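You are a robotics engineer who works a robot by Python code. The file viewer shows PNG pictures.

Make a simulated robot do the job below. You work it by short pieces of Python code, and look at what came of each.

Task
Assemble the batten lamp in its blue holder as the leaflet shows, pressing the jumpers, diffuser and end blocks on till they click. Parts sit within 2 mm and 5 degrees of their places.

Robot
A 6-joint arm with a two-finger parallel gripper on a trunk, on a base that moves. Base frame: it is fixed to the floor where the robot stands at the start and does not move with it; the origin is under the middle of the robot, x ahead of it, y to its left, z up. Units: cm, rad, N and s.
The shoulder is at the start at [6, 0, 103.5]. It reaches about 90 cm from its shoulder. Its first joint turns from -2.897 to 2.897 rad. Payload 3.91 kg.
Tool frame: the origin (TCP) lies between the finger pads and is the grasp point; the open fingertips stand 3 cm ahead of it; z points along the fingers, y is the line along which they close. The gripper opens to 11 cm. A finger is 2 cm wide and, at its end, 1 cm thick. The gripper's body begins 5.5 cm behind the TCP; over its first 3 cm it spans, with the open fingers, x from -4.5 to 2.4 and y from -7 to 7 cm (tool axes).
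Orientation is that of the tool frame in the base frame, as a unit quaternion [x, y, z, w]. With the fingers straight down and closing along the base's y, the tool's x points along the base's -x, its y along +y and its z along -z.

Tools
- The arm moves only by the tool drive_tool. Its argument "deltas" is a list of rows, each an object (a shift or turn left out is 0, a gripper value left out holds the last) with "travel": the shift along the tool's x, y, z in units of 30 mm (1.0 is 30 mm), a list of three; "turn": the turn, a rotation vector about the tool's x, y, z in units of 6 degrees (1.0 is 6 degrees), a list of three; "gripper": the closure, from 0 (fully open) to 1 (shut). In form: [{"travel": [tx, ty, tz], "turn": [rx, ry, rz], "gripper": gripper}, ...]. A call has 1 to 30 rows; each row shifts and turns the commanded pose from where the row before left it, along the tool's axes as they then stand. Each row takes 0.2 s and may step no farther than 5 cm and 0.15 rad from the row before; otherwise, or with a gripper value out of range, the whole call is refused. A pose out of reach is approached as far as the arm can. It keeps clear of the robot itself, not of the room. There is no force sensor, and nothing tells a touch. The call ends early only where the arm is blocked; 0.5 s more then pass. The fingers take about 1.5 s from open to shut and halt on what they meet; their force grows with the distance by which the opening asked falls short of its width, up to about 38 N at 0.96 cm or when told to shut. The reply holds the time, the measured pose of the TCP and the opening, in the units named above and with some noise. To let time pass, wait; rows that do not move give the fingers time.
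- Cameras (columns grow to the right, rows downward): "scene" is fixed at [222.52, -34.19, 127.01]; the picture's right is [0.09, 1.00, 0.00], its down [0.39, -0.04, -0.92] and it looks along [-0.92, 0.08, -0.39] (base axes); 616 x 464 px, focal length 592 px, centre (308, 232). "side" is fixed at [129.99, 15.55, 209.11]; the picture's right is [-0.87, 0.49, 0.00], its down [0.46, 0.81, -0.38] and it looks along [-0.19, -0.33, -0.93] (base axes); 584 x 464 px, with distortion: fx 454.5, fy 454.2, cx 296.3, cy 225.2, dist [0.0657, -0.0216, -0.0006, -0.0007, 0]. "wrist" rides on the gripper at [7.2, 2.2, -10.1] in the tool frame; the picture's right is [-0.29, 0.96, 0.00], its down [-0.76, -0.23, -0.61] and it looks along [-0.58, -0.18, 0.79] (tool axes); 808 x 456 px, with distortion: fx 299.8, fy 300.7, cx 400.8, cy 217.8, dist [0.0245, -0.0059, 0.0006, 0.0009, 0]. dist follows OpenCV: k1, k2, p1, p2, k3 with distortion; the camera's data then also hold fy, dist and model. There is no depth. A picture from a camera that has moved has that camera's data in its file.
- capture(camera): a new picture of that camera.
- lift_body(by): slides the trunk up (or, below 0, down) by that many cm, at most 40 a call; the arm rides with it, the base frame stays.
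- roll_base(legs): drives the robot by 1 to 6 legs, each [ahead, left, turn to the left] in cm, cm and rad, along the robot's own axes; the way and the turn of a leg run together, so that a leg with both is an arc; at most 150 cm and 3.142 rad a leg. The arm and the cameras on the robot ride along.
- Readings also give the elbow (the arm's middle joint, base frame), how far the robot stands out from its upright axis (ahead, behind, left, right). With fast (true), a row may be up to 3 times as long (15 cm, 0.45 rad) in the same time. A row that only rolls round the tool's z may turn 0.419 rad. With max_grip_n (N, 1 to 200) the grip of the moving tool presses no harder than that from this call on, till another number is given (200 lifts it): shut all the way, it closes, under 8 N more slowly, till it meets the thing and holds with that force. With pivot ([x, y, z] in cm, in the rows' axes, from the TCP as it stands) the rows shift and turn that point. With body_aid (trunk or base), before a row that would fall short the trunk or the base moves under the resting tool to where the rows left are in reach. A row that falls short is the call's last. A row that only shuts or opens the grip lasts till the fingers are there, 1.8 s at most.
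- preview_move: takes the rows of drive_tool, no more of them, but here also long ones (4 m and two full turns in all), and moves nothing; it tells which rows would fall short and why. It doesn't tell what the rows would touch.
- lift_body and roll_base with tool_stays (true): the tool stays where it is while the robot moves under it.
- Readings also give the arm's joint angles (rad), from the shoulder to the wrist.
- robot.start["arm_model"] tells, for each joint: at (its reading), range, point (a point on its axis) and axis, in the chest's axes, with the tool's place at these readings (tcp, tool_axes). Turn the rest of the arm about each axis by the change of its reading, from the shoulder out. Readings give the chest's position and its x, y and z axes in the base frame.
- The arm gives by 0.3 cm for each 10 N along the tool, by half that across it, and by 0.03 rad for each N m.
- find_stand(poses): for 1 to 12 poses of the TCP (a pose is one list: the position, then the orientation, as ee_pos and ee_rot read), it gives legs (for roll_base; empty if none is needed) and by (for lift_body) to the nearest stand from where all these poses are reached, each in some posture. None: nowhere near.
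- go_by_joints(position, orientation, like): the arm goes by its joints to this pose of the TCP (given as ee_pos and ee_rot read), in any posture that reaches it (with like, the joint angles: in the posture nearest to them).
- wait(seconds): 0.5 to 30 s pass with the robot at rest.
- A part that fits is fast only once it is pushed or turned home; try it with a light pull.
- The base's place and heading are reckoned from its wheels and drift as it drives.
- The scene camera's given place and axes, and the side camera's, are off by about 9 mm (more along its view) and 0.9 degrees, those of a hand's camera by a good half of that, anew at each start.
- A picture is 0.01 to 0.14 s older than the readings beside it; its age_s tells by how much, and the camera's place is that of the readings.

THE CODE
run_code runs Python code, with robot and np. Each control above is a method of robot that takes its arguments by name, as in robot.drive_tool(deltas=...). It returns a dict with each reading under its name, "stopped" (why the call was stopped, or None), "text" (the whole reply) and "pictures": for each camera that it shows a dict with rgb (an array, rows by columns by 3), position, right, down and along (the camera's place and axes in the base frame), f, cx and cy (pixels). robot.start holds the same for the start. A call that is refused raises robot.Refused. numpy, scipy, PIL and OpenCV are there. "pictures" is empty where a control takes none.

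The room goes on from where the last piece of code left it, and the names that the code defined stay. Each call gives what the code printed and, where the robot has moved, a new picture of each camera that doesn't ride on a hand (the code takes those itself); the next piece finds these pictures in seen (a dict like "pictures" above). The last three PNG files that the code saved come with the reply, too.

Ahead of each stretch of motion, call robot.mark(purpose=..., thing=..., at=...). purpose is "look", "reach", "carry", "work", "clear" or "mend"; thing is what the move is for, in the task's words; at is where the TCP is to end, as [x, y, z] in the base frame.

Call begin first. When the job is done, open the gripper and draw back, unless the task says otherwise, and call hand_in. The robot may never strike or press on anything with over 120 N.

Request:
begin()

```text
The code runs in /workdir/runs/start0.
t: 0.0
ee_pos: [28.26, -28.05, 102.75]
ee_rot: [0.001, 1.0, 0.001, 0.0]
finger_gap: 10.98
joint angles: [0.902, 0.255, 0.0, 1.733, 0.0, 1.154, -0.902]
elbow: [9.91, -4.85, 139.44]
trunk travel left (down, up): [-47.5, 11.5]
robot x, y, heading: [-0.07, -0.21, -0.001]
stands out: [33.6, 29.6, 29.6, 35.1]
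chest position: [-0.09, -0.05, 103.43]
chest axes: [[1.0, 0.0, -0.0001], [0.0, 1.0, 0.0001], [0.0001, -0.0001, 1.0]]
at 0 s; pictures: scene, side
```

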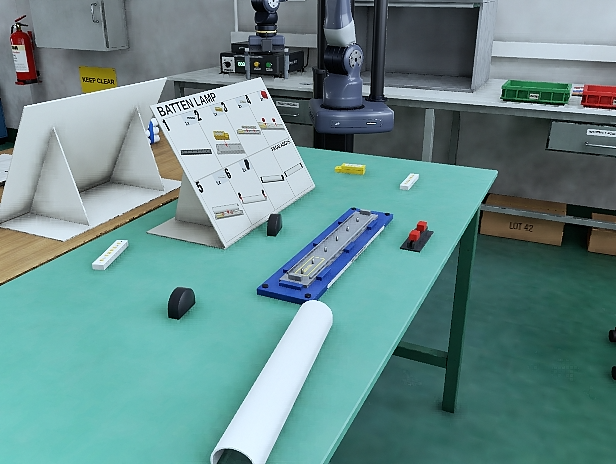

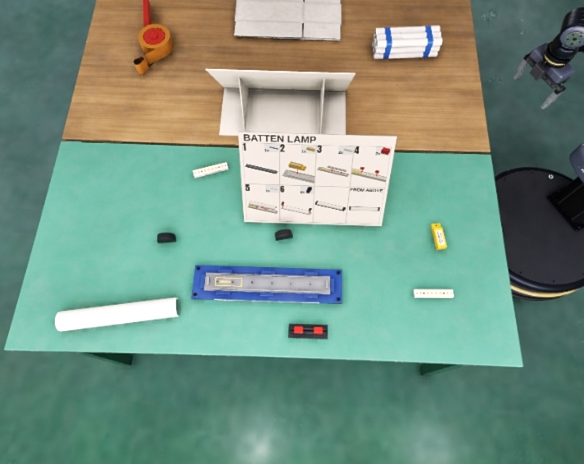

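```python
import json, os
from PIL import Image
s=robot.start
for k,v in s.items():
    if k=='pictures':
        for c,p in v.items():
            print(c,{kk:(vv if kk!='rgb' else vv.shape) for kk,vv in p.items()})
    else: print(k,v)
print(os.listdir('.'))
def crop(p,box,z,name):
    im=Image.fromarray(p['rgb'] if isinstance(p,dict) else p).crop(box)
    im=im.resize((int(im.width*z),int(im.height*z)),Image.LANCZOS); im.save(name)
crop(s['pictures']['scene'],(140,65,330,255),6,'a.png')
crop(s['pictures']['side'],(230,125,405,235),7,'b.png')
```

```text
stopped None
text t: 0.0
ee_pos: [28.26, -28.05, 102.75]
ee_rot: [0.001, 1.0, 0.001, 0.0]
finger_gap: 10.98
joint angles: [0.902, 0.255, 0.0, 1.733, 0.0, 1.154, -0.902]
elbow: [9.91, -4.85, 139.44]
trunk travel left (down, up): [-47.5, 11.5]
robot x, y, heading: [-0.07, -0.21, -0.001]
stands out: [33.6, 29.6, 29.6, 35.1]
chest position: [-0.09, -0.05, 103.43]
chest axes: [[1.0, 0.0, -0.0001], [0.0, 1.0, 0.0001], [0.0001, -0.0001, 1.0]]
t 0.0
ee_pos [28.26, -28.05, 102.75]
ee_rot [0.001, 1.0, 0.001, 0.0]
finger_gap 10.98
joint angles [0.902, 0.255, 0.0, 1.733, 0.0, 1.154, -0.902]
elbow [9.91, -4.85, 139.44]
trunk travel left (down, up) [-47.5, 11.5]
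robot x, y, heading [-0.07, -0.21, -0.001]
stands out [33.6, 29.6, 29.6, 35.1]
chest position [-0.09, -0.05, 103.43]
chest axes [[1.0, 0.0, -0.0001], [0.0, 1.0, 0.0001], [0.0001, -0.0001, 1.0]]
scene {'position': array([222.52, -34.19, 127.01]), 'right': array([0.0893, 0.996 , 0.    ]), 'down': array([ 0.393 , -0.0352, -0.9189]), 'along': array([-0.9152,  0.082 , -0.3945]), 'f': 591.5, 'cx': 308.0, 'cy': 232.0, 'age_s': 0.047, 'rgb': (464, 616, 3)}
wrist {'position': array([ 21.06, -25.81, 112.63]), 'right': array([2.904e-01, 9.569e-01, 5.000e-04]), 'down': array([ 0.7602, -0.231 ,  0.6072]), 'along': array([ 0.5812, -0.1759, -0.7945]), 'f': 299.8, 'cx': 400.8, 'cy': 217.8, 'fy': 300.7, 'dist': array([ 0.0245, -0.0059,  0.0006,  0.0009,  0.    ]), 'model': 'radial', 'age_s': 0.035, 'rgb': (456, 808, 3)}
side {'position': array([129.99,  15.55, 209.11]), 'right': array([-0.8708,  0.4917,  0.    ]), 'down': array([ 0.4553,  0.8063, -0.3775]), 'along': array([-0.1856, -0.3287, -0.926 ]), 'f': 454.5, 'cx': 296.3, 'cy': 225.2, 'fy': 454.2, 'dist': array([ 0.0657, -0.0216, -0.0006, -0.0007,  0.    ]), 'model': 'radial', 'age_s': 0.048, 'rgb': (464, 584, 3)}
arm_model {'at': [0.90216, 0.25412, 0.0, 1.73311, -0.00017, 1.15436, -0.90216], 'range': [[-2.86234, 2.86234], [-1.46608, 2.05949], [0.0, 0.0], [0.03491, 2.6529], [-2.86234, 2.86234], [-2.00713, 2.00713], [-3.00197, 3.00197]], 'point': [[5.99, 0.01, -16.55], [5.99, 0.01, 0.02], [7.69, -2.14, 10.59], [9.85, -4.89, 36.0], [15.2, -11.65, 28.91], [28.15, -28.05, 19.68], [28.15, -28.05, 12.68]], 'axis': [[0.0001, -0.0001, -1.0], [0.7846, 0.6199, 0.0001], [0.0, 0.0, 0.0], [0.7846, 0.6199, 0.0001], [0.567, -0.7177, -0.4043], [0.7846, 0.62, 0.0], [0.0001, -0.0002, -1.0]], 'slides': [False, False, False, False, False, False, False],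 'tcp': [28.15, -28.05, -0.82], 'tool_axes': [[-1.0, 0.0, -0.0001], [0.0, 1.0, -0.0002], [0.0001, -0.0002, -1.0]]}
['now.json', '.link', '.new', '.mark', '.shown', 'printed.txt', 'pics']
at 0 s; pictures: a.png, b.png
```

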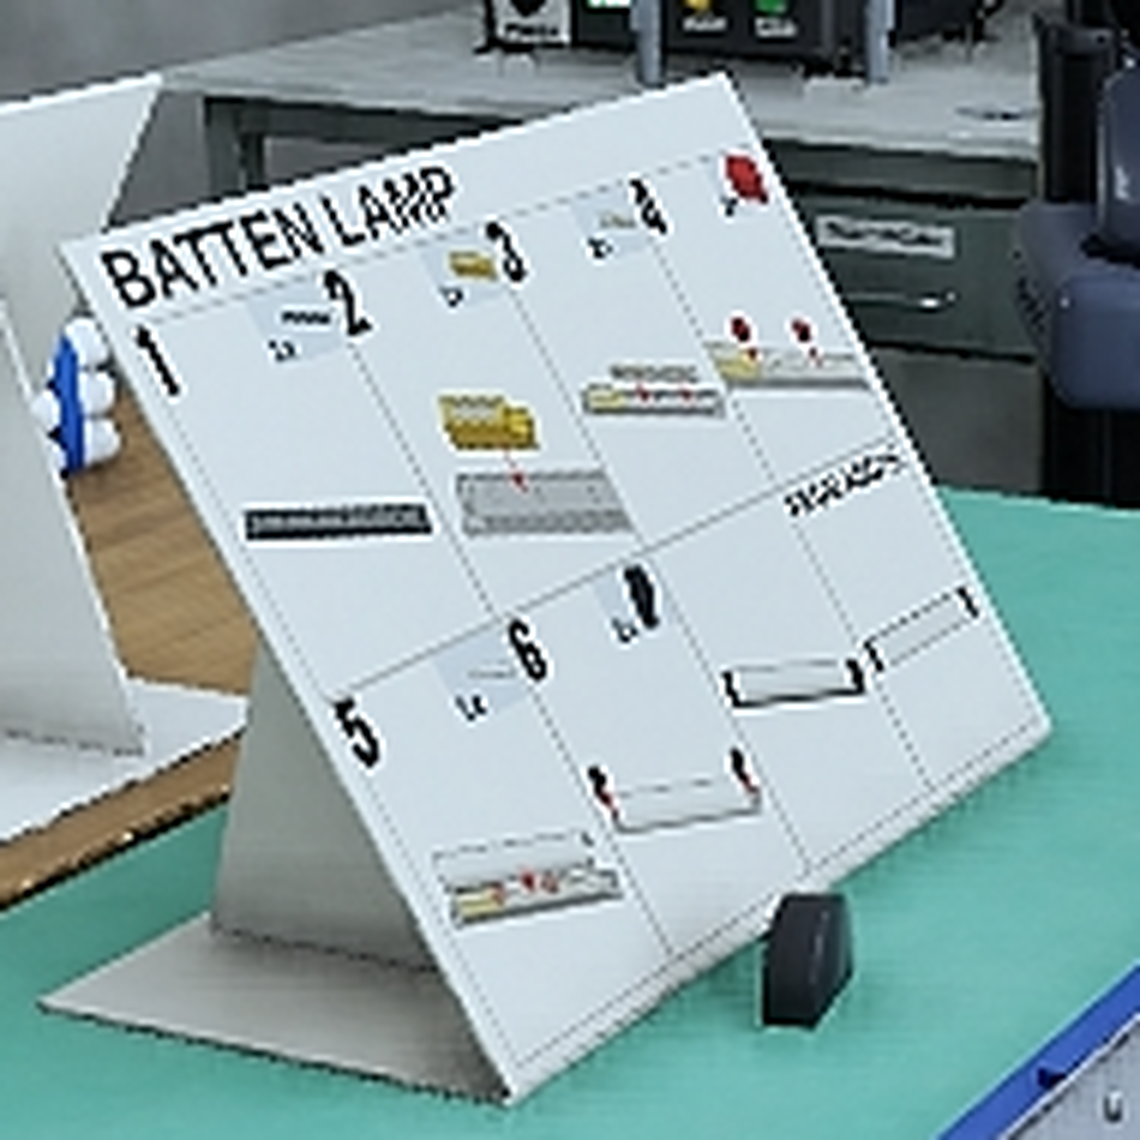

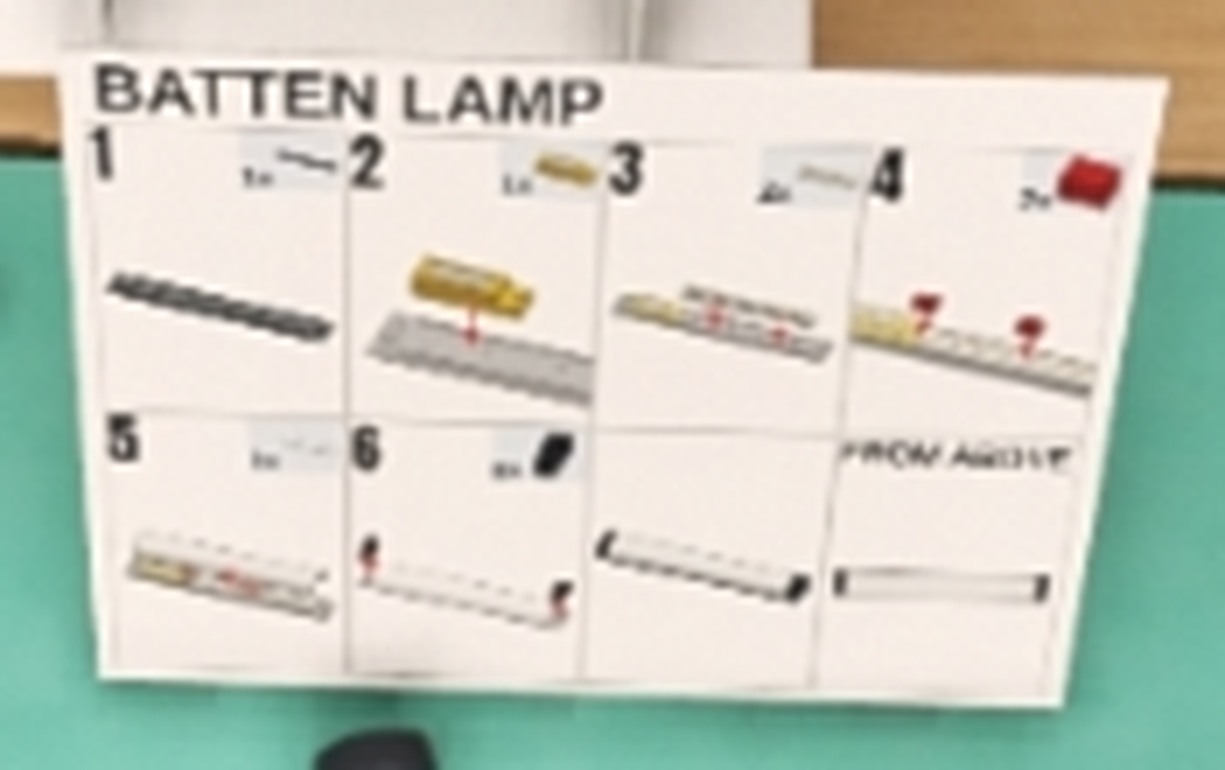

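```python
Image.fromarray(s['pictures']['wrist']['rgb']).save('c.png')
crop(s['pictures']['scene'],(240,150,450,320),6,'a.png')
crop(s['pictures']['side'],(140,210,470,350),4.5,'b.png')
```

```text
at 0 s; pictures: c.png, a.png, b.png
```

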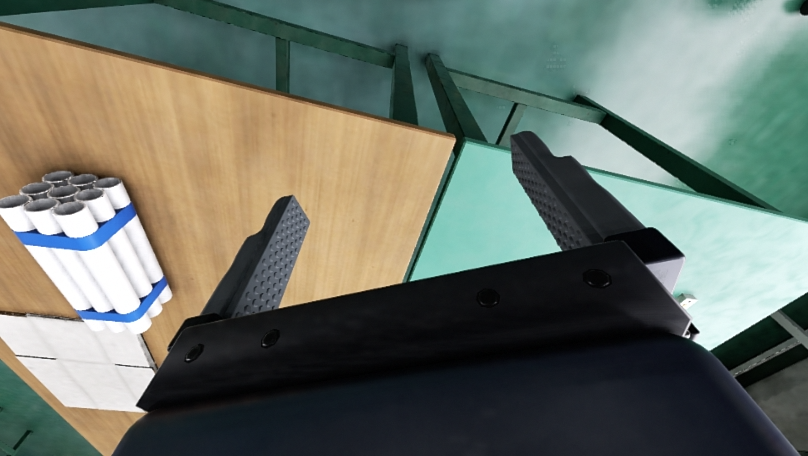

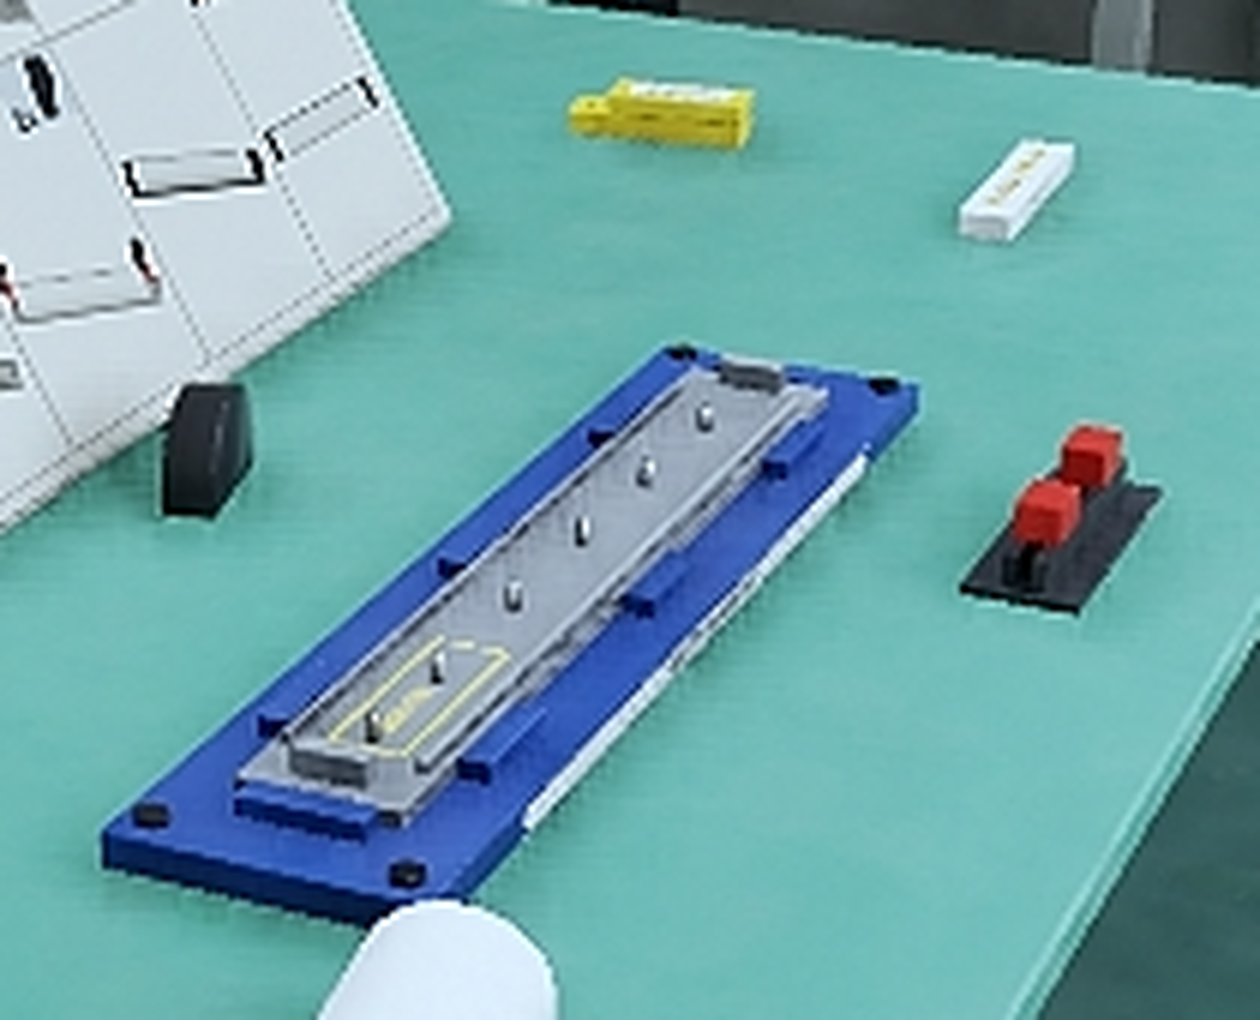

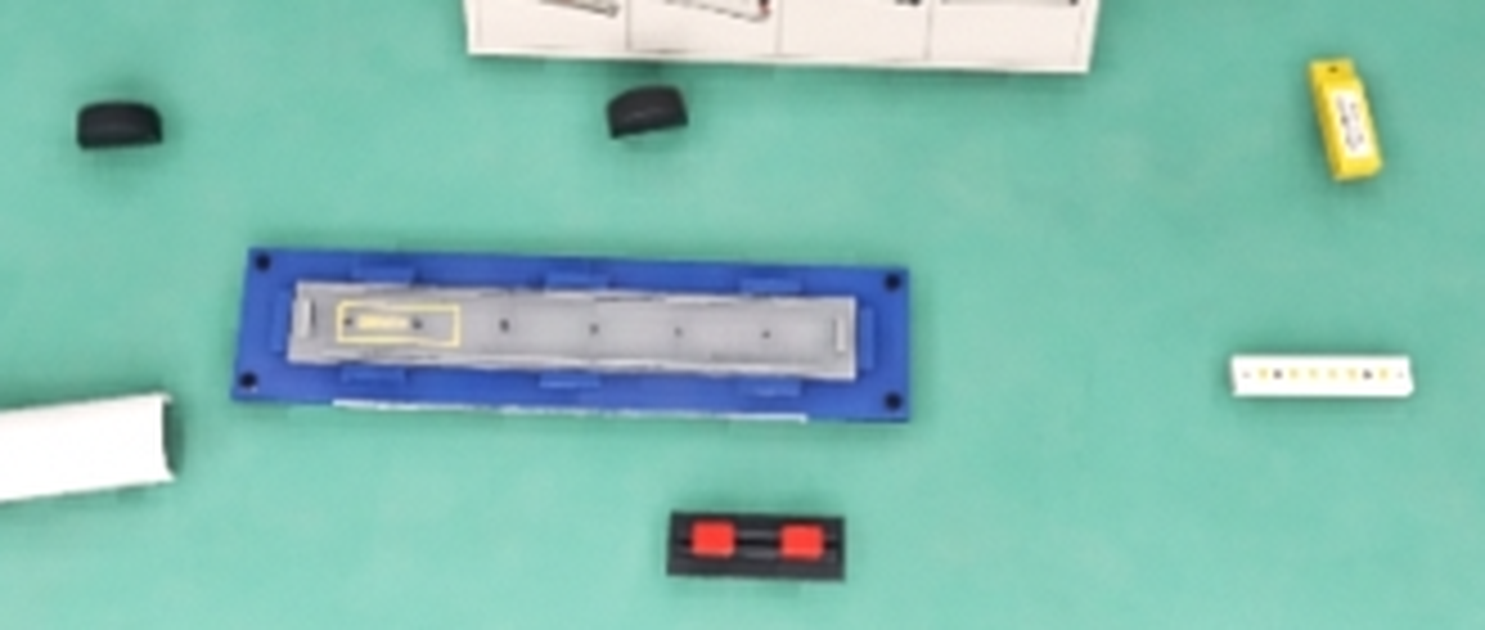

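```python
import cv2
from scipy.spatial.transform import Rotation as Rot
from scipy.optimize import least_squares
def avgcap(cam,n=6):
    ps=[robot.capture(camera=cam)['pictures'][cam] for _ in range(n)]
    p=dict(ps[-1]); p['rgb']=np.mean([q['rgb'].astype(float) for q in ps],0).round().astype(np.uint8)
    for k in ['position','right','down','along']: p[k]=np.mean([q[k] for q in ps],0)
    return p
def Kof(p): return np.array([[p['f'],0,p['cx']],[0,p.get('fy',p['f']),p['cy']],[0,0,1.]])
def Dof(p): return np.array(p.get('dist',np.zeros(5)),float)
def Rof(p):
    R=np.array([p['right'],p['down'],p['along']]).T
    U,_,V=np.linalg.svd(R); return U@V
def ray(p,uv):
    n=cv2.undistortPoints(np.array(uv,float).reshape(-1,1,2),Kof(p),Dof(p)).reshape(-1,2)
    d=np.c_[n,np.ones(len(n))]@Rof(p).T
    d/=np.linalg.norm(d,axis=1,keepdims=True)
    return d if np.ndim(uv)>1 else d[0]
def proj(p,X):
    X=np.array(X,float); c=(X.reshape(-1,3)-p['position'])@Rof(p)
    uv=cv2.projectPoints(c,np.zeros(3),np.zeros(3),Kof(p),Dof(p))[0].reshape(-1,2)
    return uv if X.ndim>1 else uv[0]
def onz(p,uv,z):
    d=ray(p,uv); o=np.array(p['position'])
    return o+d*((z-o[2])/d[...,2])[...,None]
def tri(obs):
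    A=np.zeros((3,3));b=np.zeros(3)
    for p,uv in obs:
        d=ray(p,uv);M=np.eye(3)-np.outer(d,d);A+=M;b+=M@p['position']
    X=np.linalg.solve(A,b)
    return X,[np.round(proj(p,X)-uv,1) for p,uv in obs]
np.set_printoptions(precision=3,suppress=True,linewidth=160)
SC=avgcap('scene',8);SD=avgcap('side',8)
def zoom(p,box,z,name,step=10,pts=None):
    a=p['rgb'] if isinstance(p,dict) else p
    x0,y0,x1,y1=[int(v) for v in box]
    x0=max(x0,0);y0=max(y0,0);x1=min(x1,a.shape[1]);y1=min(y1,a.shape[0])
    im=cv2.resize(a[y0:y1,x0:x1],None,fx=z,fy=z,interpolation=cv2.INTER_CUBIC).copy()
    if step:
        for x in range((x0//step+1)*step,x1,step):
            X=int((x-x0+.5)*z); cv2.line(im,(X,0),(X,8),(255,0,255),1); cv2.putText(im,str(x),(X-12,20),0,0.35,(255,0,255),1)
        for y in range((y0//step+1)*step,y1,step):
            Y=int((y-y0+.5)*z); cv2.line(im,(0,Y),(8,Y),(255,0,255),1); cv2.putText(im,str(y),(10,Y+4),0,0.35,(255,0,255),1)
    if pts is not None:
        for u,v in np.array(pts).reshape(-1,2):
            cv2.drawMarker(im,(int(round((u-x0+.5)*z-.5)),int(round((v-y0+.5)*z-.5))),(255,0,0),cv2.MARKER_CROSS,9,1)
    Image.fromarray(im).save(name); return im
zoom(SD,(0,120,584,400),2.6,'a.png',20)
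zoom(SC,(60,130,510,464),3,'b.png',20)
zoom(SD,(230,125,405,235),8,'c.png',0)
print(robot.capture(camera='side')['t'])
```

```text
Traceback (most recent call last):
  File "code3", line 52, in <module>
    print(robot.capture(camera='side')['t'])
          ~~~~~~~~~~~~~~~~~~~~~~~~~~~~^^^^^
KeyError: 't'
at 0 s; pictures: a.png, b.png, c.png
```

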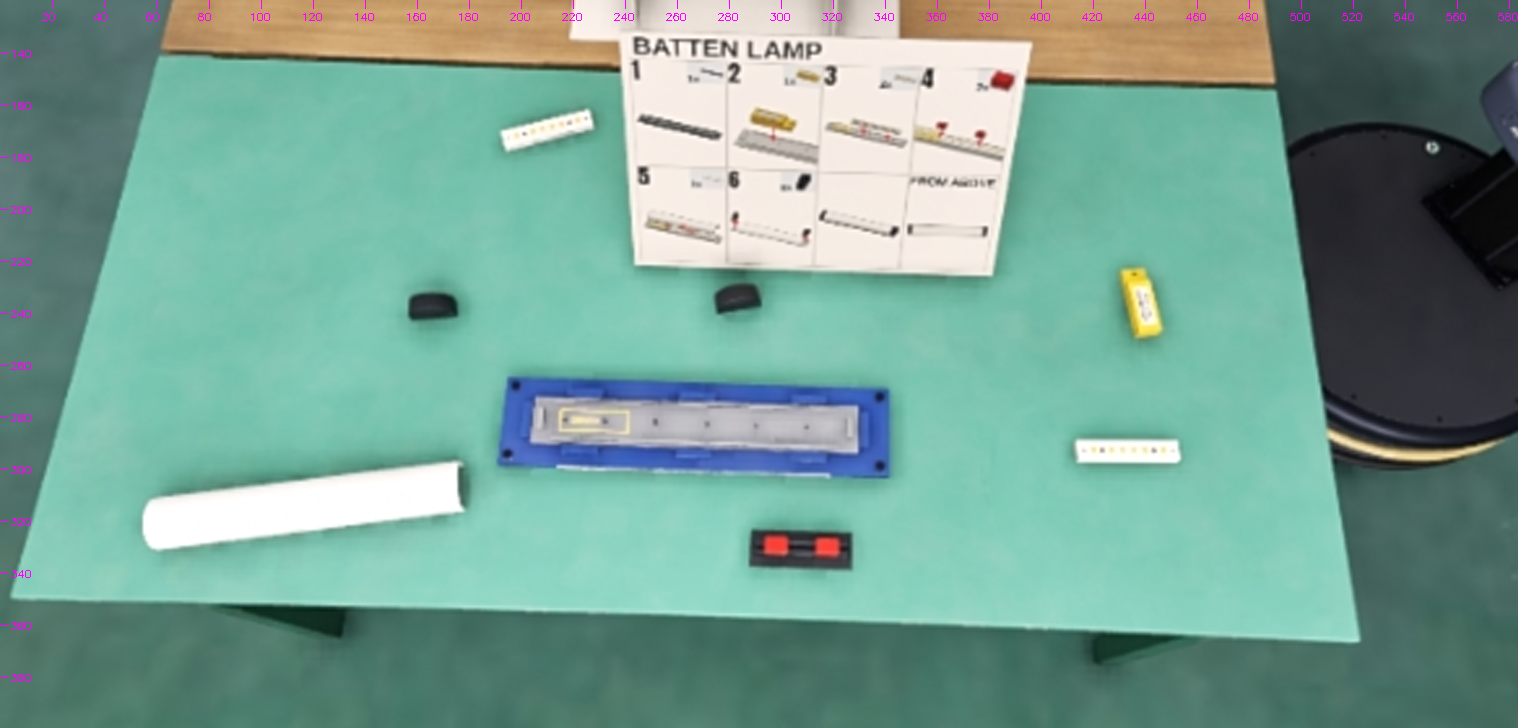

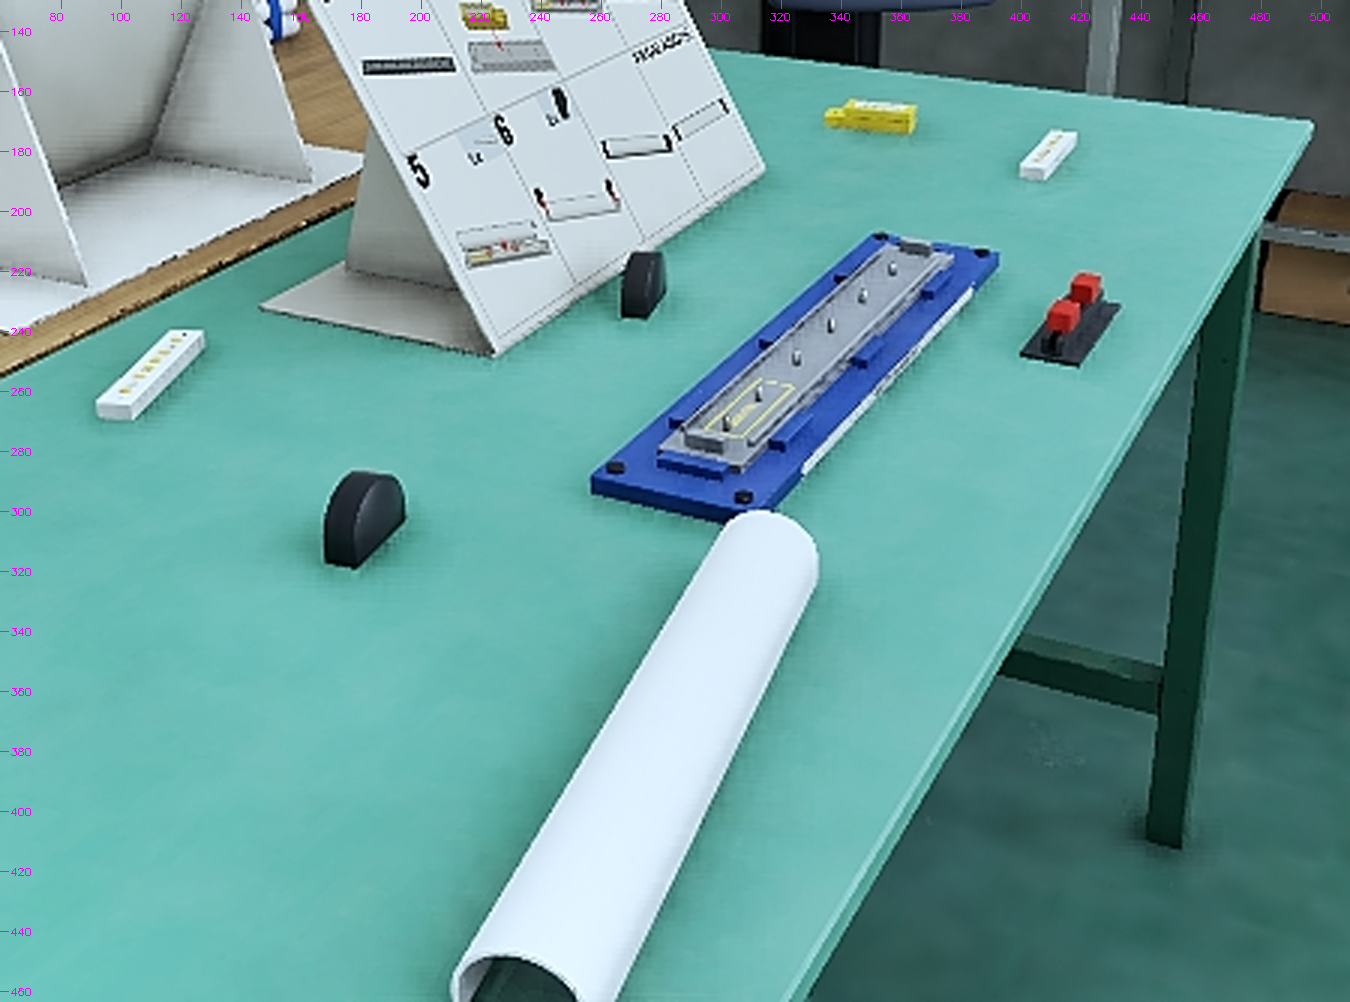

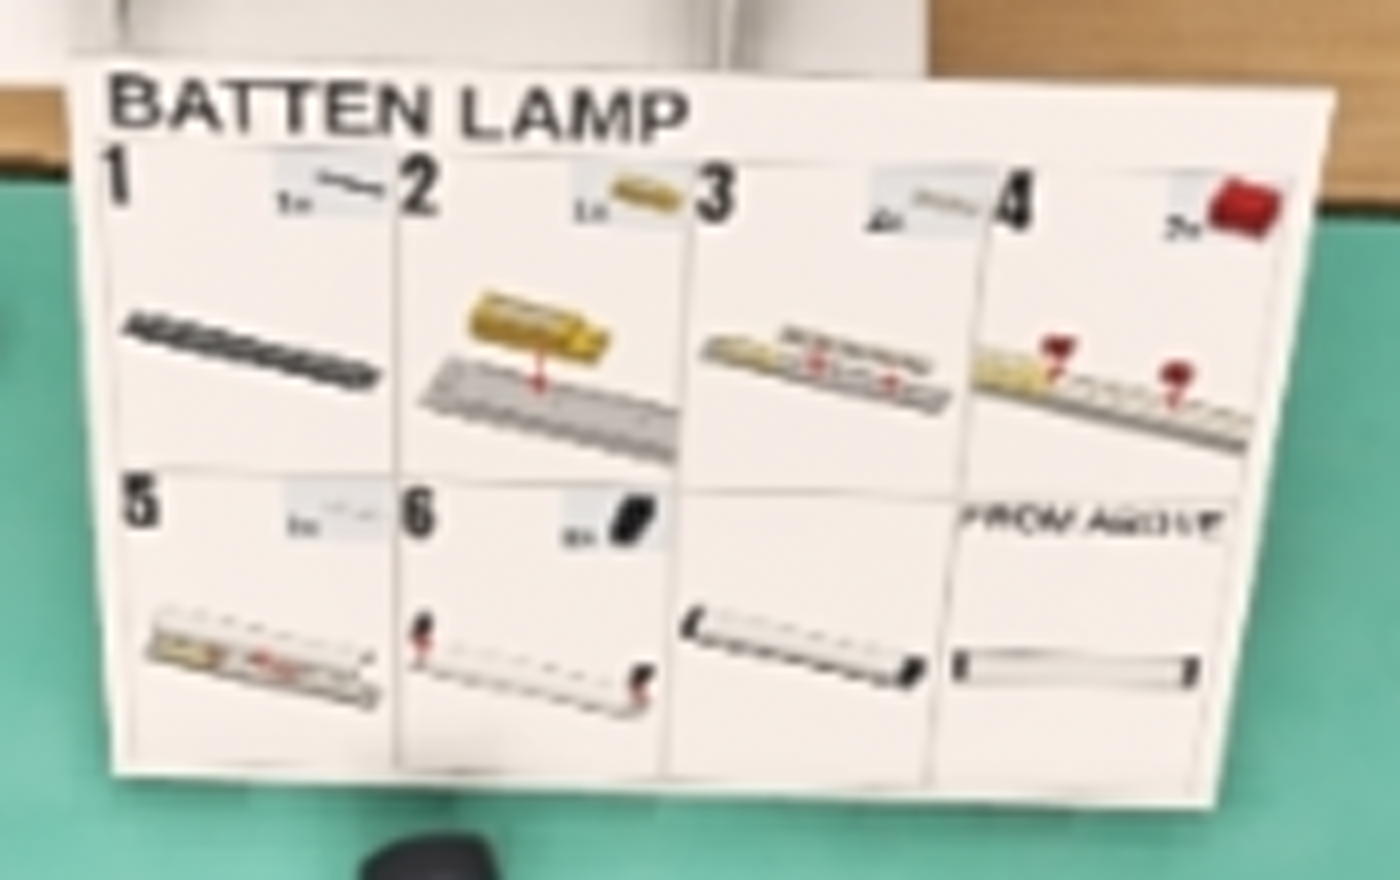

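```python
def sd(X,Y): return np.array([ (X+.5)/2.6-.5, (Y+.5)/2.6-.5+120])
def sc(X,Y): return np.array([ (X+.5)/3-.5+60, (Y+.5)/3-.5+130])
prs={'tablecorner':(sd(1360,641),sc(1313,123)),
'scr1':(sd(515,385),sc(615,466)),'scr2':(sd(507,454),sc(743,496)),'scr3':(sd(880,397),sc(881,236)),'scr4':(sd(880,466),sc(982,252)),
'pin1':(sd(565,420),sc(727,421)),'pin2':(sd(605,421),sc(759,392)),'pin3':(sd(655,422),sc(797,355)),'pin4':(sd(707,424),sc(831,323)),'pin5':(sd(756,426),sc(863,294)),'pin6':(sd(807,427),sc(893,268)),
'leafBL':(sd(635,265),sc(497,354)),'leafBR':(sd(993,276),sc(765,170)),
'leafTL':(sd(619,32),np.array([150,105.])),'leafTR':(sd(1032,43),np.array([260.5,77.])),
'j1':(sd(776,544),sc(1064,305)),'j2':(sd(827,546),sc(1087,279)),
'ledA':(sd(1128,450),sc(1049,150)),'ledB':(sd(547,128),sc(150,367)),'drv':(sd(1146,305),sc(882,105)),
'endA':(sd(738,295),sc(645,255)),'endB':(sd(433,302),sc(365,475))}
for k,(a,b) in prs.items():
    print(k,*tri([(SD,a),(SC,b)]))
```

```text
tablecorner [69.49  34.188 77.356] [array([-1.5, -5.7]), array([5.5, 0.8])]
scr1 [135.934 -33.167  80.225] [array([-0.5, -1.6]), array([2.7, 1. ])]
scr2 [139.974 -26.396  80.256] [array([-0.4, -1.8]), array([3.1, 1.1])]
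scr3 [100.344 -12.187  79.392] [array([-0.7, -3. ]), array([3.8, 1.2])]
scr4 [104.486  -5.402  79.517] [array([-0.7, -3.2]), array([4.1, 1.1])]
pin1 [132.732 -26.579  81.041] [array([-0.5, -2.1]), array([3.5, 1.2])]
pin2 [128.911 -24.351  80.916] [array([-0.5, -2.2]), array([3.5, 1.2])]
pin3 [124.117 -21.509  80.992] [array([-0.6, -2.3]), array([3.5, 1.2])]
pin4 [119.138 -18.613  80.816] [array([-0.6, -2.7]), array([3.9, 1.3])]
pin5 [114.467 -15.779  80.767] [array([-0.7, -2.8]), array([4. , 1.3])]
pin6 [109.535 -12.92   80.563] [array([-0.7, -2.8]), array([3.8, 1.2])]
leafBL [117.336 -40.361  78.73 ] [array([-0.6, -1.6]), array([2.6, 1.1])]
leafBR [ 80.388 -18.794  77.934] [array([-0.9, -3.1]), array([3.7, 1.3])]
leafTL [109.472 -53.283 104.97 ] [array([-0.8, -1.6]), array([2.3, 1.3])]
leafTR [ 72.426 -31.83  104.148] [array([-1. , -2.8]), array([2.9, 1.4])]
j1 [118.914  -3.279  81.44 ] [array([-0.5, -3. ]), array([4.1, 1. ])]
j2 [114.257  -0.462  81.261] [array([-0.5, -3. ]), array([4., 1.])]
ledA [79.095  6.232 78.614] [array([-1. , -3.9]), array([4.3, 1.1])]
ledB [118.562 -61.989  79.269] [array([-0.7, -1.4]), array([2.6, 1.2])]
drv [67.474 -6.649 79.48 ] [array([-1. , -3.4]), array([3.7, 1.2])]
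endA [108.899 -30.136  81.836] [array([-0.9, -2.6]), array([3.8, 1.4])]
endB [139.825 -46.082  82.347] [array([-0.8, -1.8]), array([3.5, 1.4])]
at 0 s; pictures: none, as the robot has not moved
```

```python
zoom(SD,(470,0,584,320),4,'a.png',20)
zoom(SC,(220,0,420,170),6,'b.png',20)
zoom(SC,(340,140,616,464),3.5,'c.png',20)
print(robot.capture(camera='side').keys())
print([m for m in dir(robot) if not m.startswith('_')])
```

```text
dict_keys(['stopped', 'text', 'taken', 'pictures'])
['Refused', 'start']
at 0 s; pictures: a.png, b.png, c.png
```

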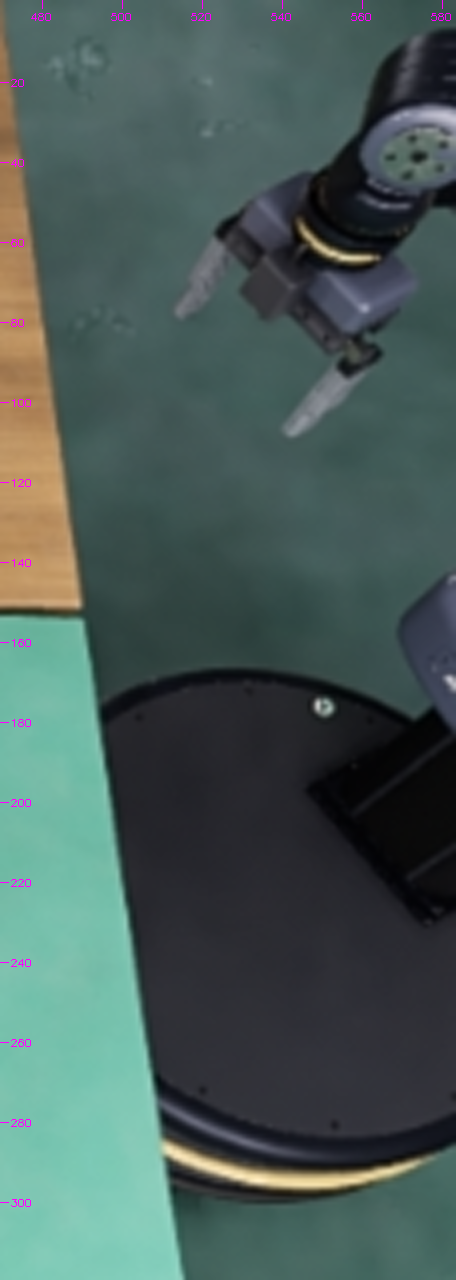

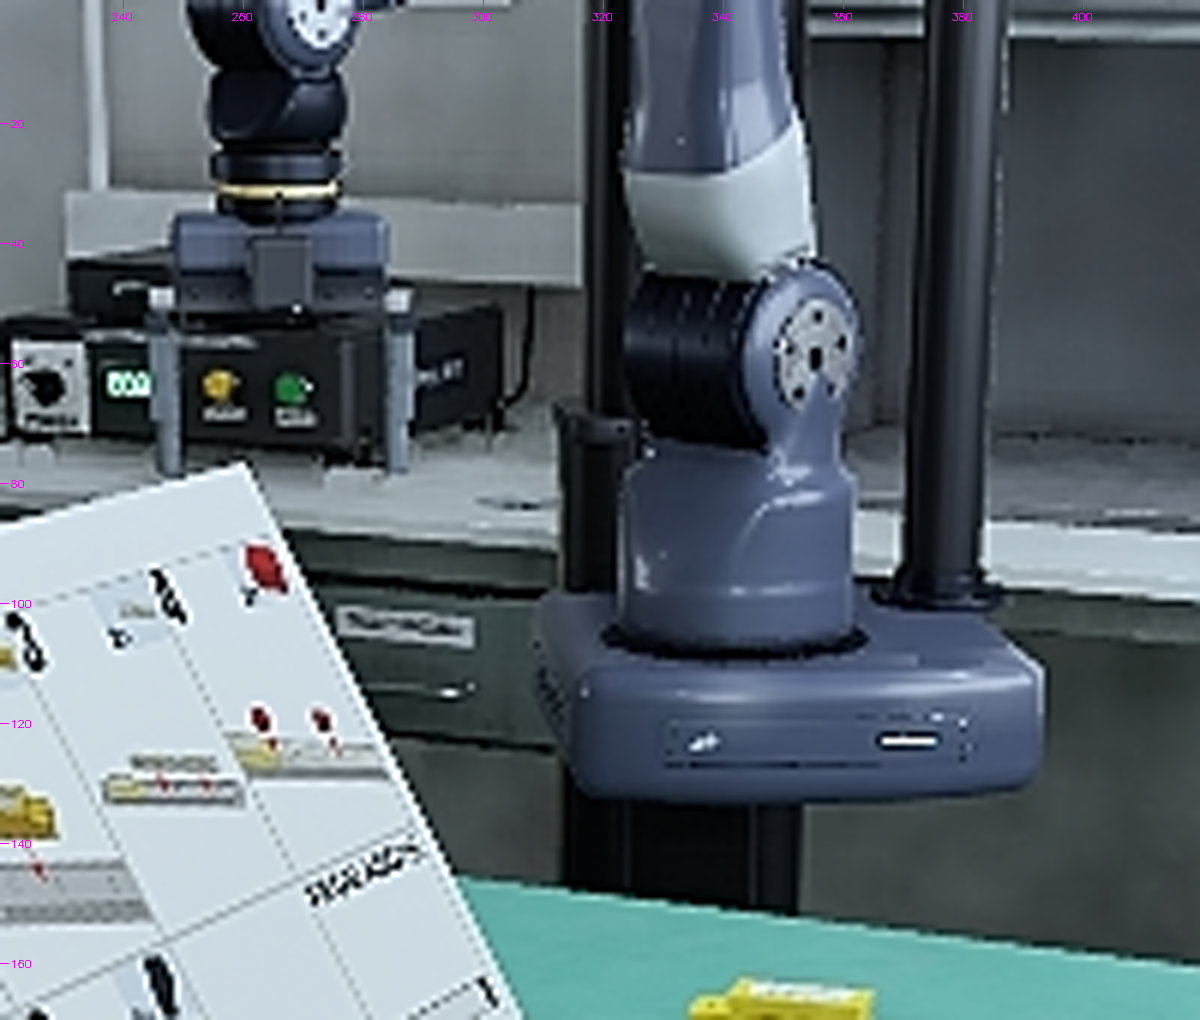

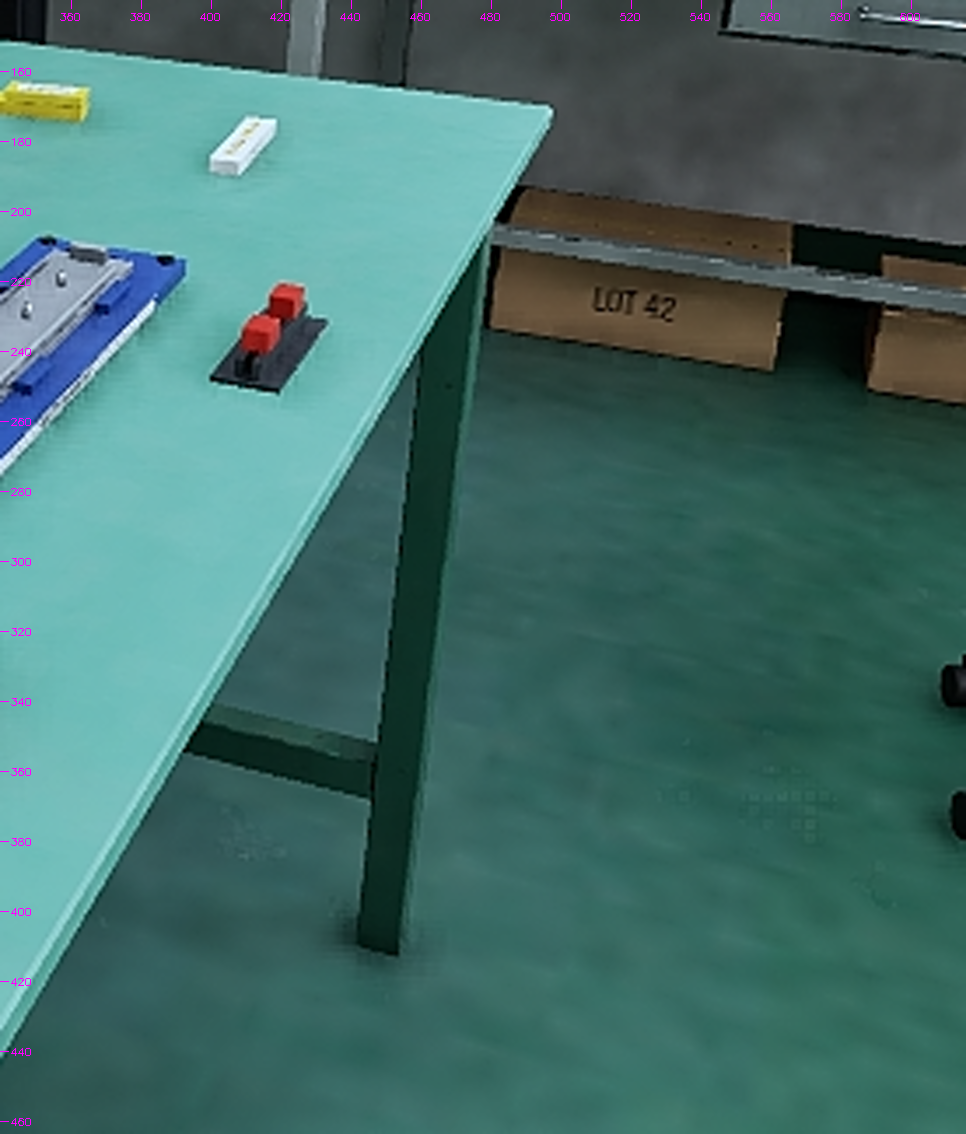

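```python
def pert(p,x):
    q=dict(p); R=Rot.from_rotvec(x[3:6]).as_matrix()@Rof(p)
    q['position']=np.array(p['position'])+x[:3]; q['right'],q['down'],q['along']=R.T; return q
def zp(X,Y,x0,y0,z): return np.array([(X+.5)/z-.5+x0,(Y+.5)/z-.5+y0])
tcp0=np.array([28.2,-28.05,102.7])
known=[(tcp0+[0,-6,-3],zp(182,314,470,0,4),zp(170,473,220,0,6)),(tcp0+[0,6,-3],zp(291,433,470,0,4),zp(399,471,220,0,6))]
names=list(prs)
X0=np.array([tri([(SD,a),(SC,b)])[0] for a,b in prs.values()])
W0=s['pictures']['wrist']
def res(x):
    A=pert(SD,x[:6]);B=pert(SC,x[6:12]);X=x[12:].reshape(-1,3);r=[]
    for i,k in enumerate(names):
        w=1/0.5 if k[:3] in('scr','pin','tab','lea') else 1/1.5
        r+=list((proj(A,X[i])-prs[k][0])*w)+list((proj(B,X[i])-prs[k][1])*w)
    for P,a,b in known: r+=list((proj(A,P)-a)/0.8)+list((proj(B,P)-b)/0.8)
    g=lambda k:X[names.index(k)]
    for a,b in [('scr1','scr2'),('scr1','scr3'),('scr1','scr4'),('tablecorner','leafBL'),('tablecorner','leafBR'),('leafTL','leafTR'),('pin1','pin6')]: r.append((g(a)[2]-g(b)[2])/0.15)
    r+=list(x[:3]/0.7)+list(x[3:6]/0.01)+list(x[6:9]/0.7)+list(x[9:12]/0.01)
    return np.array(r)
o=least_squares(res,np.r_[np.zeros(12),X0.ravel()]); print(o.cost,o.x[:12])
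SD2=pert(SD,o.x[:6]);SC2=pert(SC,o.x[6:12]); xfix=o.x[:12].copy()
P0=dict(zip(names,o.x[12:].reshape(-1,3)))
for k in names: print(k,P0[k])
zt=P0['tablecorner'][2]
cs=[onz(SD2,sd(*c),zt) for c in [(1360,641),(11,598),(160,55),(1277,90)]]
print(np.array(cs))
print('leg',onz(SC2,zp(380,950,340,140,3.5),0),'casters',onz(SC2,zp(950,705,340,140,3.5),0),onz(SC2,zp(955,838,340,140,3.5),0))
print('legs side',onz(SD2,sd(1095,663),0),onz(SD2,sd(342,637),0))
print('box',onz(SC2,zp(490,330,340,140,3.5),0),onz(SC2,zp(775,370,340,140,3.5),0))
for z in (15,20,25,30):
  print(z,[onz(SD2,zp(*c,470,0,4),z)[:2] for c in [(240,668),(360,1160),(308,790),(430,925)]])
print('chest',[tri([(SC2,zp(*c,220,0,6))]+[(dict(SC2,position=np.array([14,0,0.])),(0,0))])[0] for c in []])
for c in [(575,795),(1040,795),(800,800),(800,670),(565,850),(800,850)]:
    d=ray(SC2,zp(*c,220,0,6)); print(c,[SC2['position']+d*(x-SC2['position'][0])/d[0] for x in (15,0)])
```

```text
4.693984725705527 [-0.138 -0.325 -0.074 -0.001  0.007  0.011  0.073  0.061  0.22   0.01   0.01  -0.008]
tablecorner [70.042 34.112 80.282]
scr1 [135.401 -32.421  81.477]
scr2 [139.359 -25.699  81.464]
scr3 [100.281 -11.607  81.462]
scr4 [104.301  -4.873  81.503]
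pin1 [132.202 -25.905  82.401]
pin2 [128.414 -23.681  82.35 ]
pin3 [123.677 -20.846  82.531]
pin4 [118.753 -17.991  82.471]
pin5 [114.148 -15.177  82.526]
pin6 [109.289 -12.327  82.418]
leafBL [117.084 -39.518  80.305]
leafBR [ 80.748 -18.163  80.317]
leafTL [109.593 -52.444 106.454]
leafTR [ 73.322 -31.102 106.428]
j1 [118.495  -2.731  83.163]
j2 [113.912   0.062  83.09 ]
ledA [79.447  6.565 81.177]
ledB [118.449 -60.963  80.764]
drv [68.185 -6.183 82.202]
endA [108.743 -29.444  83.635]
endB [139.323 -45.385  83.509]
[[ 70.028  34.117  80.282]
 [189.656 -36.857  80.282]
 [156.105 -93.411  80.282]
 [ 36.185 -22.384  80.282]]
leg [72.728 27.476  0.   ] casters [ 37.949 104.193   0.   ] [61.112 90.846  0.   ]
legs side [73.575 27.979  0.   ] [181.887 -36.573   0.   ]
box [-71.427  92.172   0.   ] [-52.701 130.222   0.   ]
15 [array([-23.076, -27.041]), array([ 5.317, 26.414]), array([-19.314, -10.493]), array([-19.839,   9.166])]
20 [array([-19.136, -25.952]), array([ 8.526, 26.125]), array([-15.47,  -9.83]), array([-15.981,   9.322])]
25 [array([-15.195, -24.863]), array([11.735, 25.837]), array([-11.626,  -9.167]), array([-12.124,   9.478])]
30 [array([-11.254, -23.774]), array([14.944, 25.549]), array([-7.782, -8.505]), array([-8.267,  9.634])]
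chest []
(575, 795) [array([ 15.   , -10.76 ,  78.963]), array([ 0.   , -9.072, 75.476])]
(1040, 795) [array([15.   , 17.474, 78.589]), array([ 0.   , 21.202, 75.074])]
(800, 800) [array([15.   ,  2.821, 78.48 ]), array([ 0.   ,  5.491, 74.957])]
(800, 670) [array([15.   ,  2.518, 86.267]), array([ 0.   ,  5.166, 83.307])]
(565, 850) [array([ 15.   , -11.316,  75.636]), array([ 0.   , -9.668, 71.908])]
(800, 850) [array([15.   ,  2.94 , 75.424]), array([ 0.   ,  5.618, 71.681])]
at 0 s; pictures: none, as the robot has not moved
```

```python
def ortho(p,z,xr,yr,ppc,R2=np.eye(2),o=(0,0)):
    xs=np.arange(xr[0],xr[1],1/ppc); ys=np.arange(yr[1],yr[0],-1/ppc)
    G=np.stack(np.meshgrid(xs,ys),-1).reshape(-1,2)@R2.T+o
    X=np.c_[G,np.full(len(G),z)]
    c=(X-p['position'])@Rof(p); n=c[:,:2]/np.maximum(c[:,2:],1e-3)
    k1,k2,p1,p2,k3=Dof(p); r2=(n**2).sum(1); x,y=n.T
    f=1+k1*r2+k2*r2**2
    u=(x*f+2*p1*x*y+p2*(r2+2*x*x))*p['f']+p['cx']; v=(y*f+p1*(r2+2*y*y)+2*p2*x*y)*p.get('fy',p['f'])+p['cy']
    bad=(c[:,2]<=0)|(r2>3); u[bad]=-10
    return cv2.remap(p['rgb'],u.reshape(len(ys),-1).astype('f4'),v.reshape(len(ys),-1).astype('f4'),cv2.INTER_CUBIC)
def grid(im,xr,yr,ppc,st):
    im=im.copy()
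    for x in np.arange(np.ceil(xr[0]/st)*st,xr[1],st):
        X=int((x-xr[0])*ppc); cv2.line(im,(X,0),(X,im.shape[0]),(255,0,255),1); cv2.putText(im,'%g'%x,(X+2,12),0,0.4,(255,255,0),1)
    for y in np.arange(np.ceil(yr[0]/st)*st,yr[1],st):
        Y=int((yr[1]-y)*ppc); cv2.line(im,(0,Y),(im.shape[1],Y),(255,0,255),1); cv2.putText(im,'%g'%y,(2,Y-2),0,0.4,(255,255,0),1)
    return im
xr=(-100,260);yr=(-80,180)
for p,n in [(SC2,'a.png'),(SD2,'b.png'),(W0,'c.png')]:
    im=ortho(p,0,xr,yr,3); im=(255*(im/255.)**0.7).astype(np.uint8)
    Image.fromarray(grid(im,xr,yr,3,50)).save(n)
```

```text
at 0 s; pictures: a.png, b.png, c.png
```

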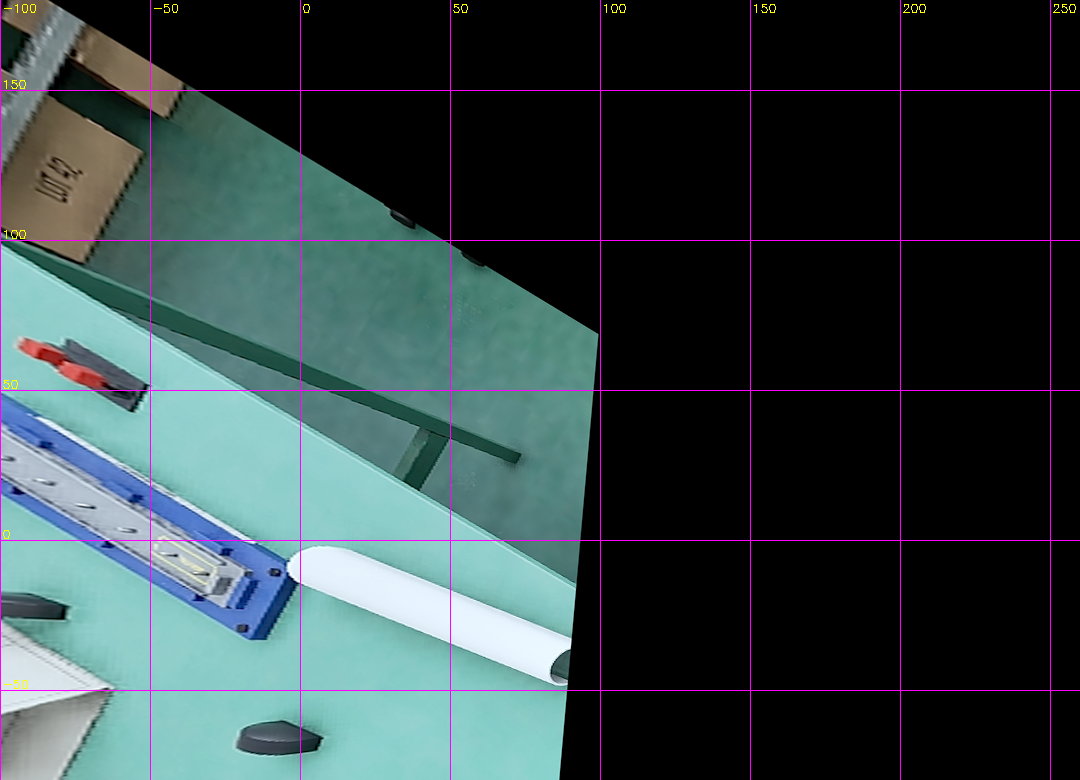

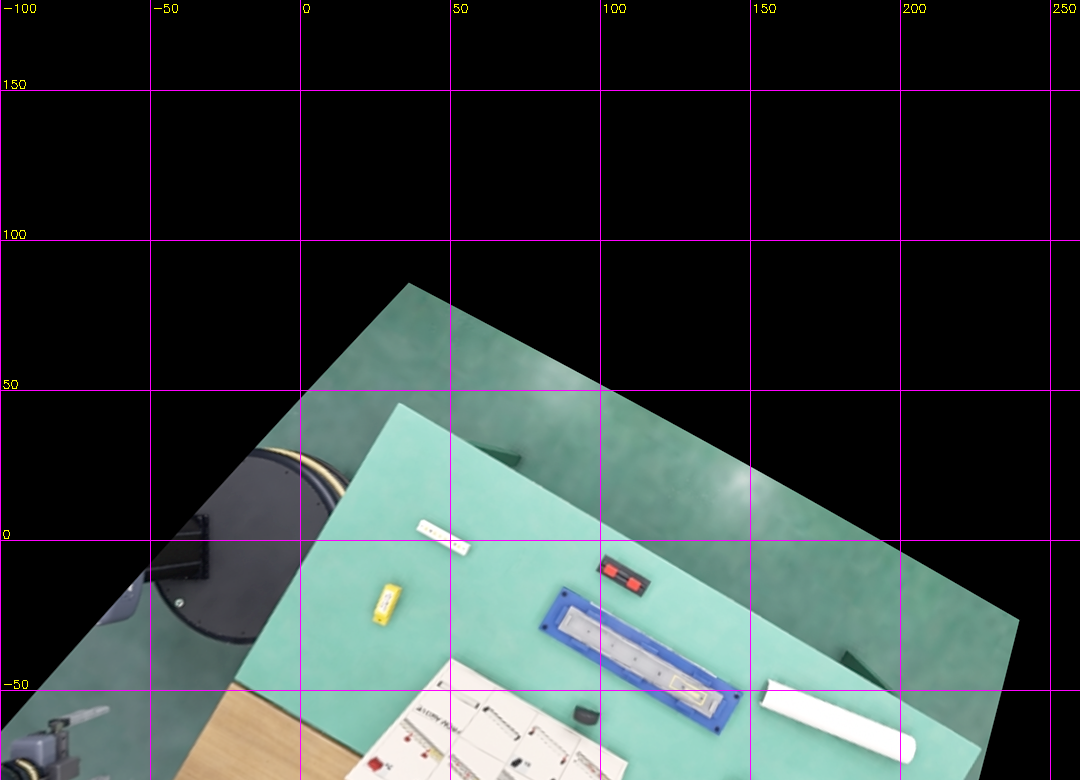

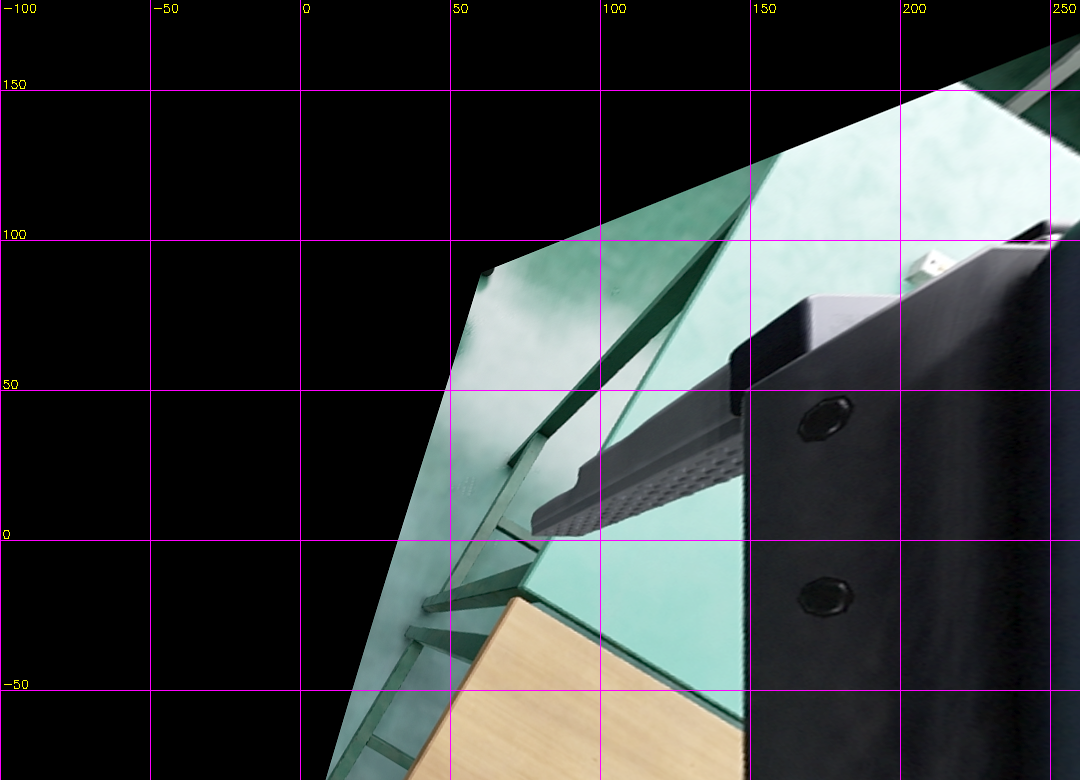

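```python
W0=avgcap('wrist',6)
g=lambda p:(255*(p['rgb']/255.)**0.55).astype(np.uint8)
zoom(g(SC),(560,280,616,420),7,'a.png',10)
zoom(g(W0),(520,0,808,230),4,'b.png',20)
zoom(g(SC),(400,0,616,260),4,'c.png',20)
```

```text
at 0 s; pictures: a.png, b.png, c.png
```

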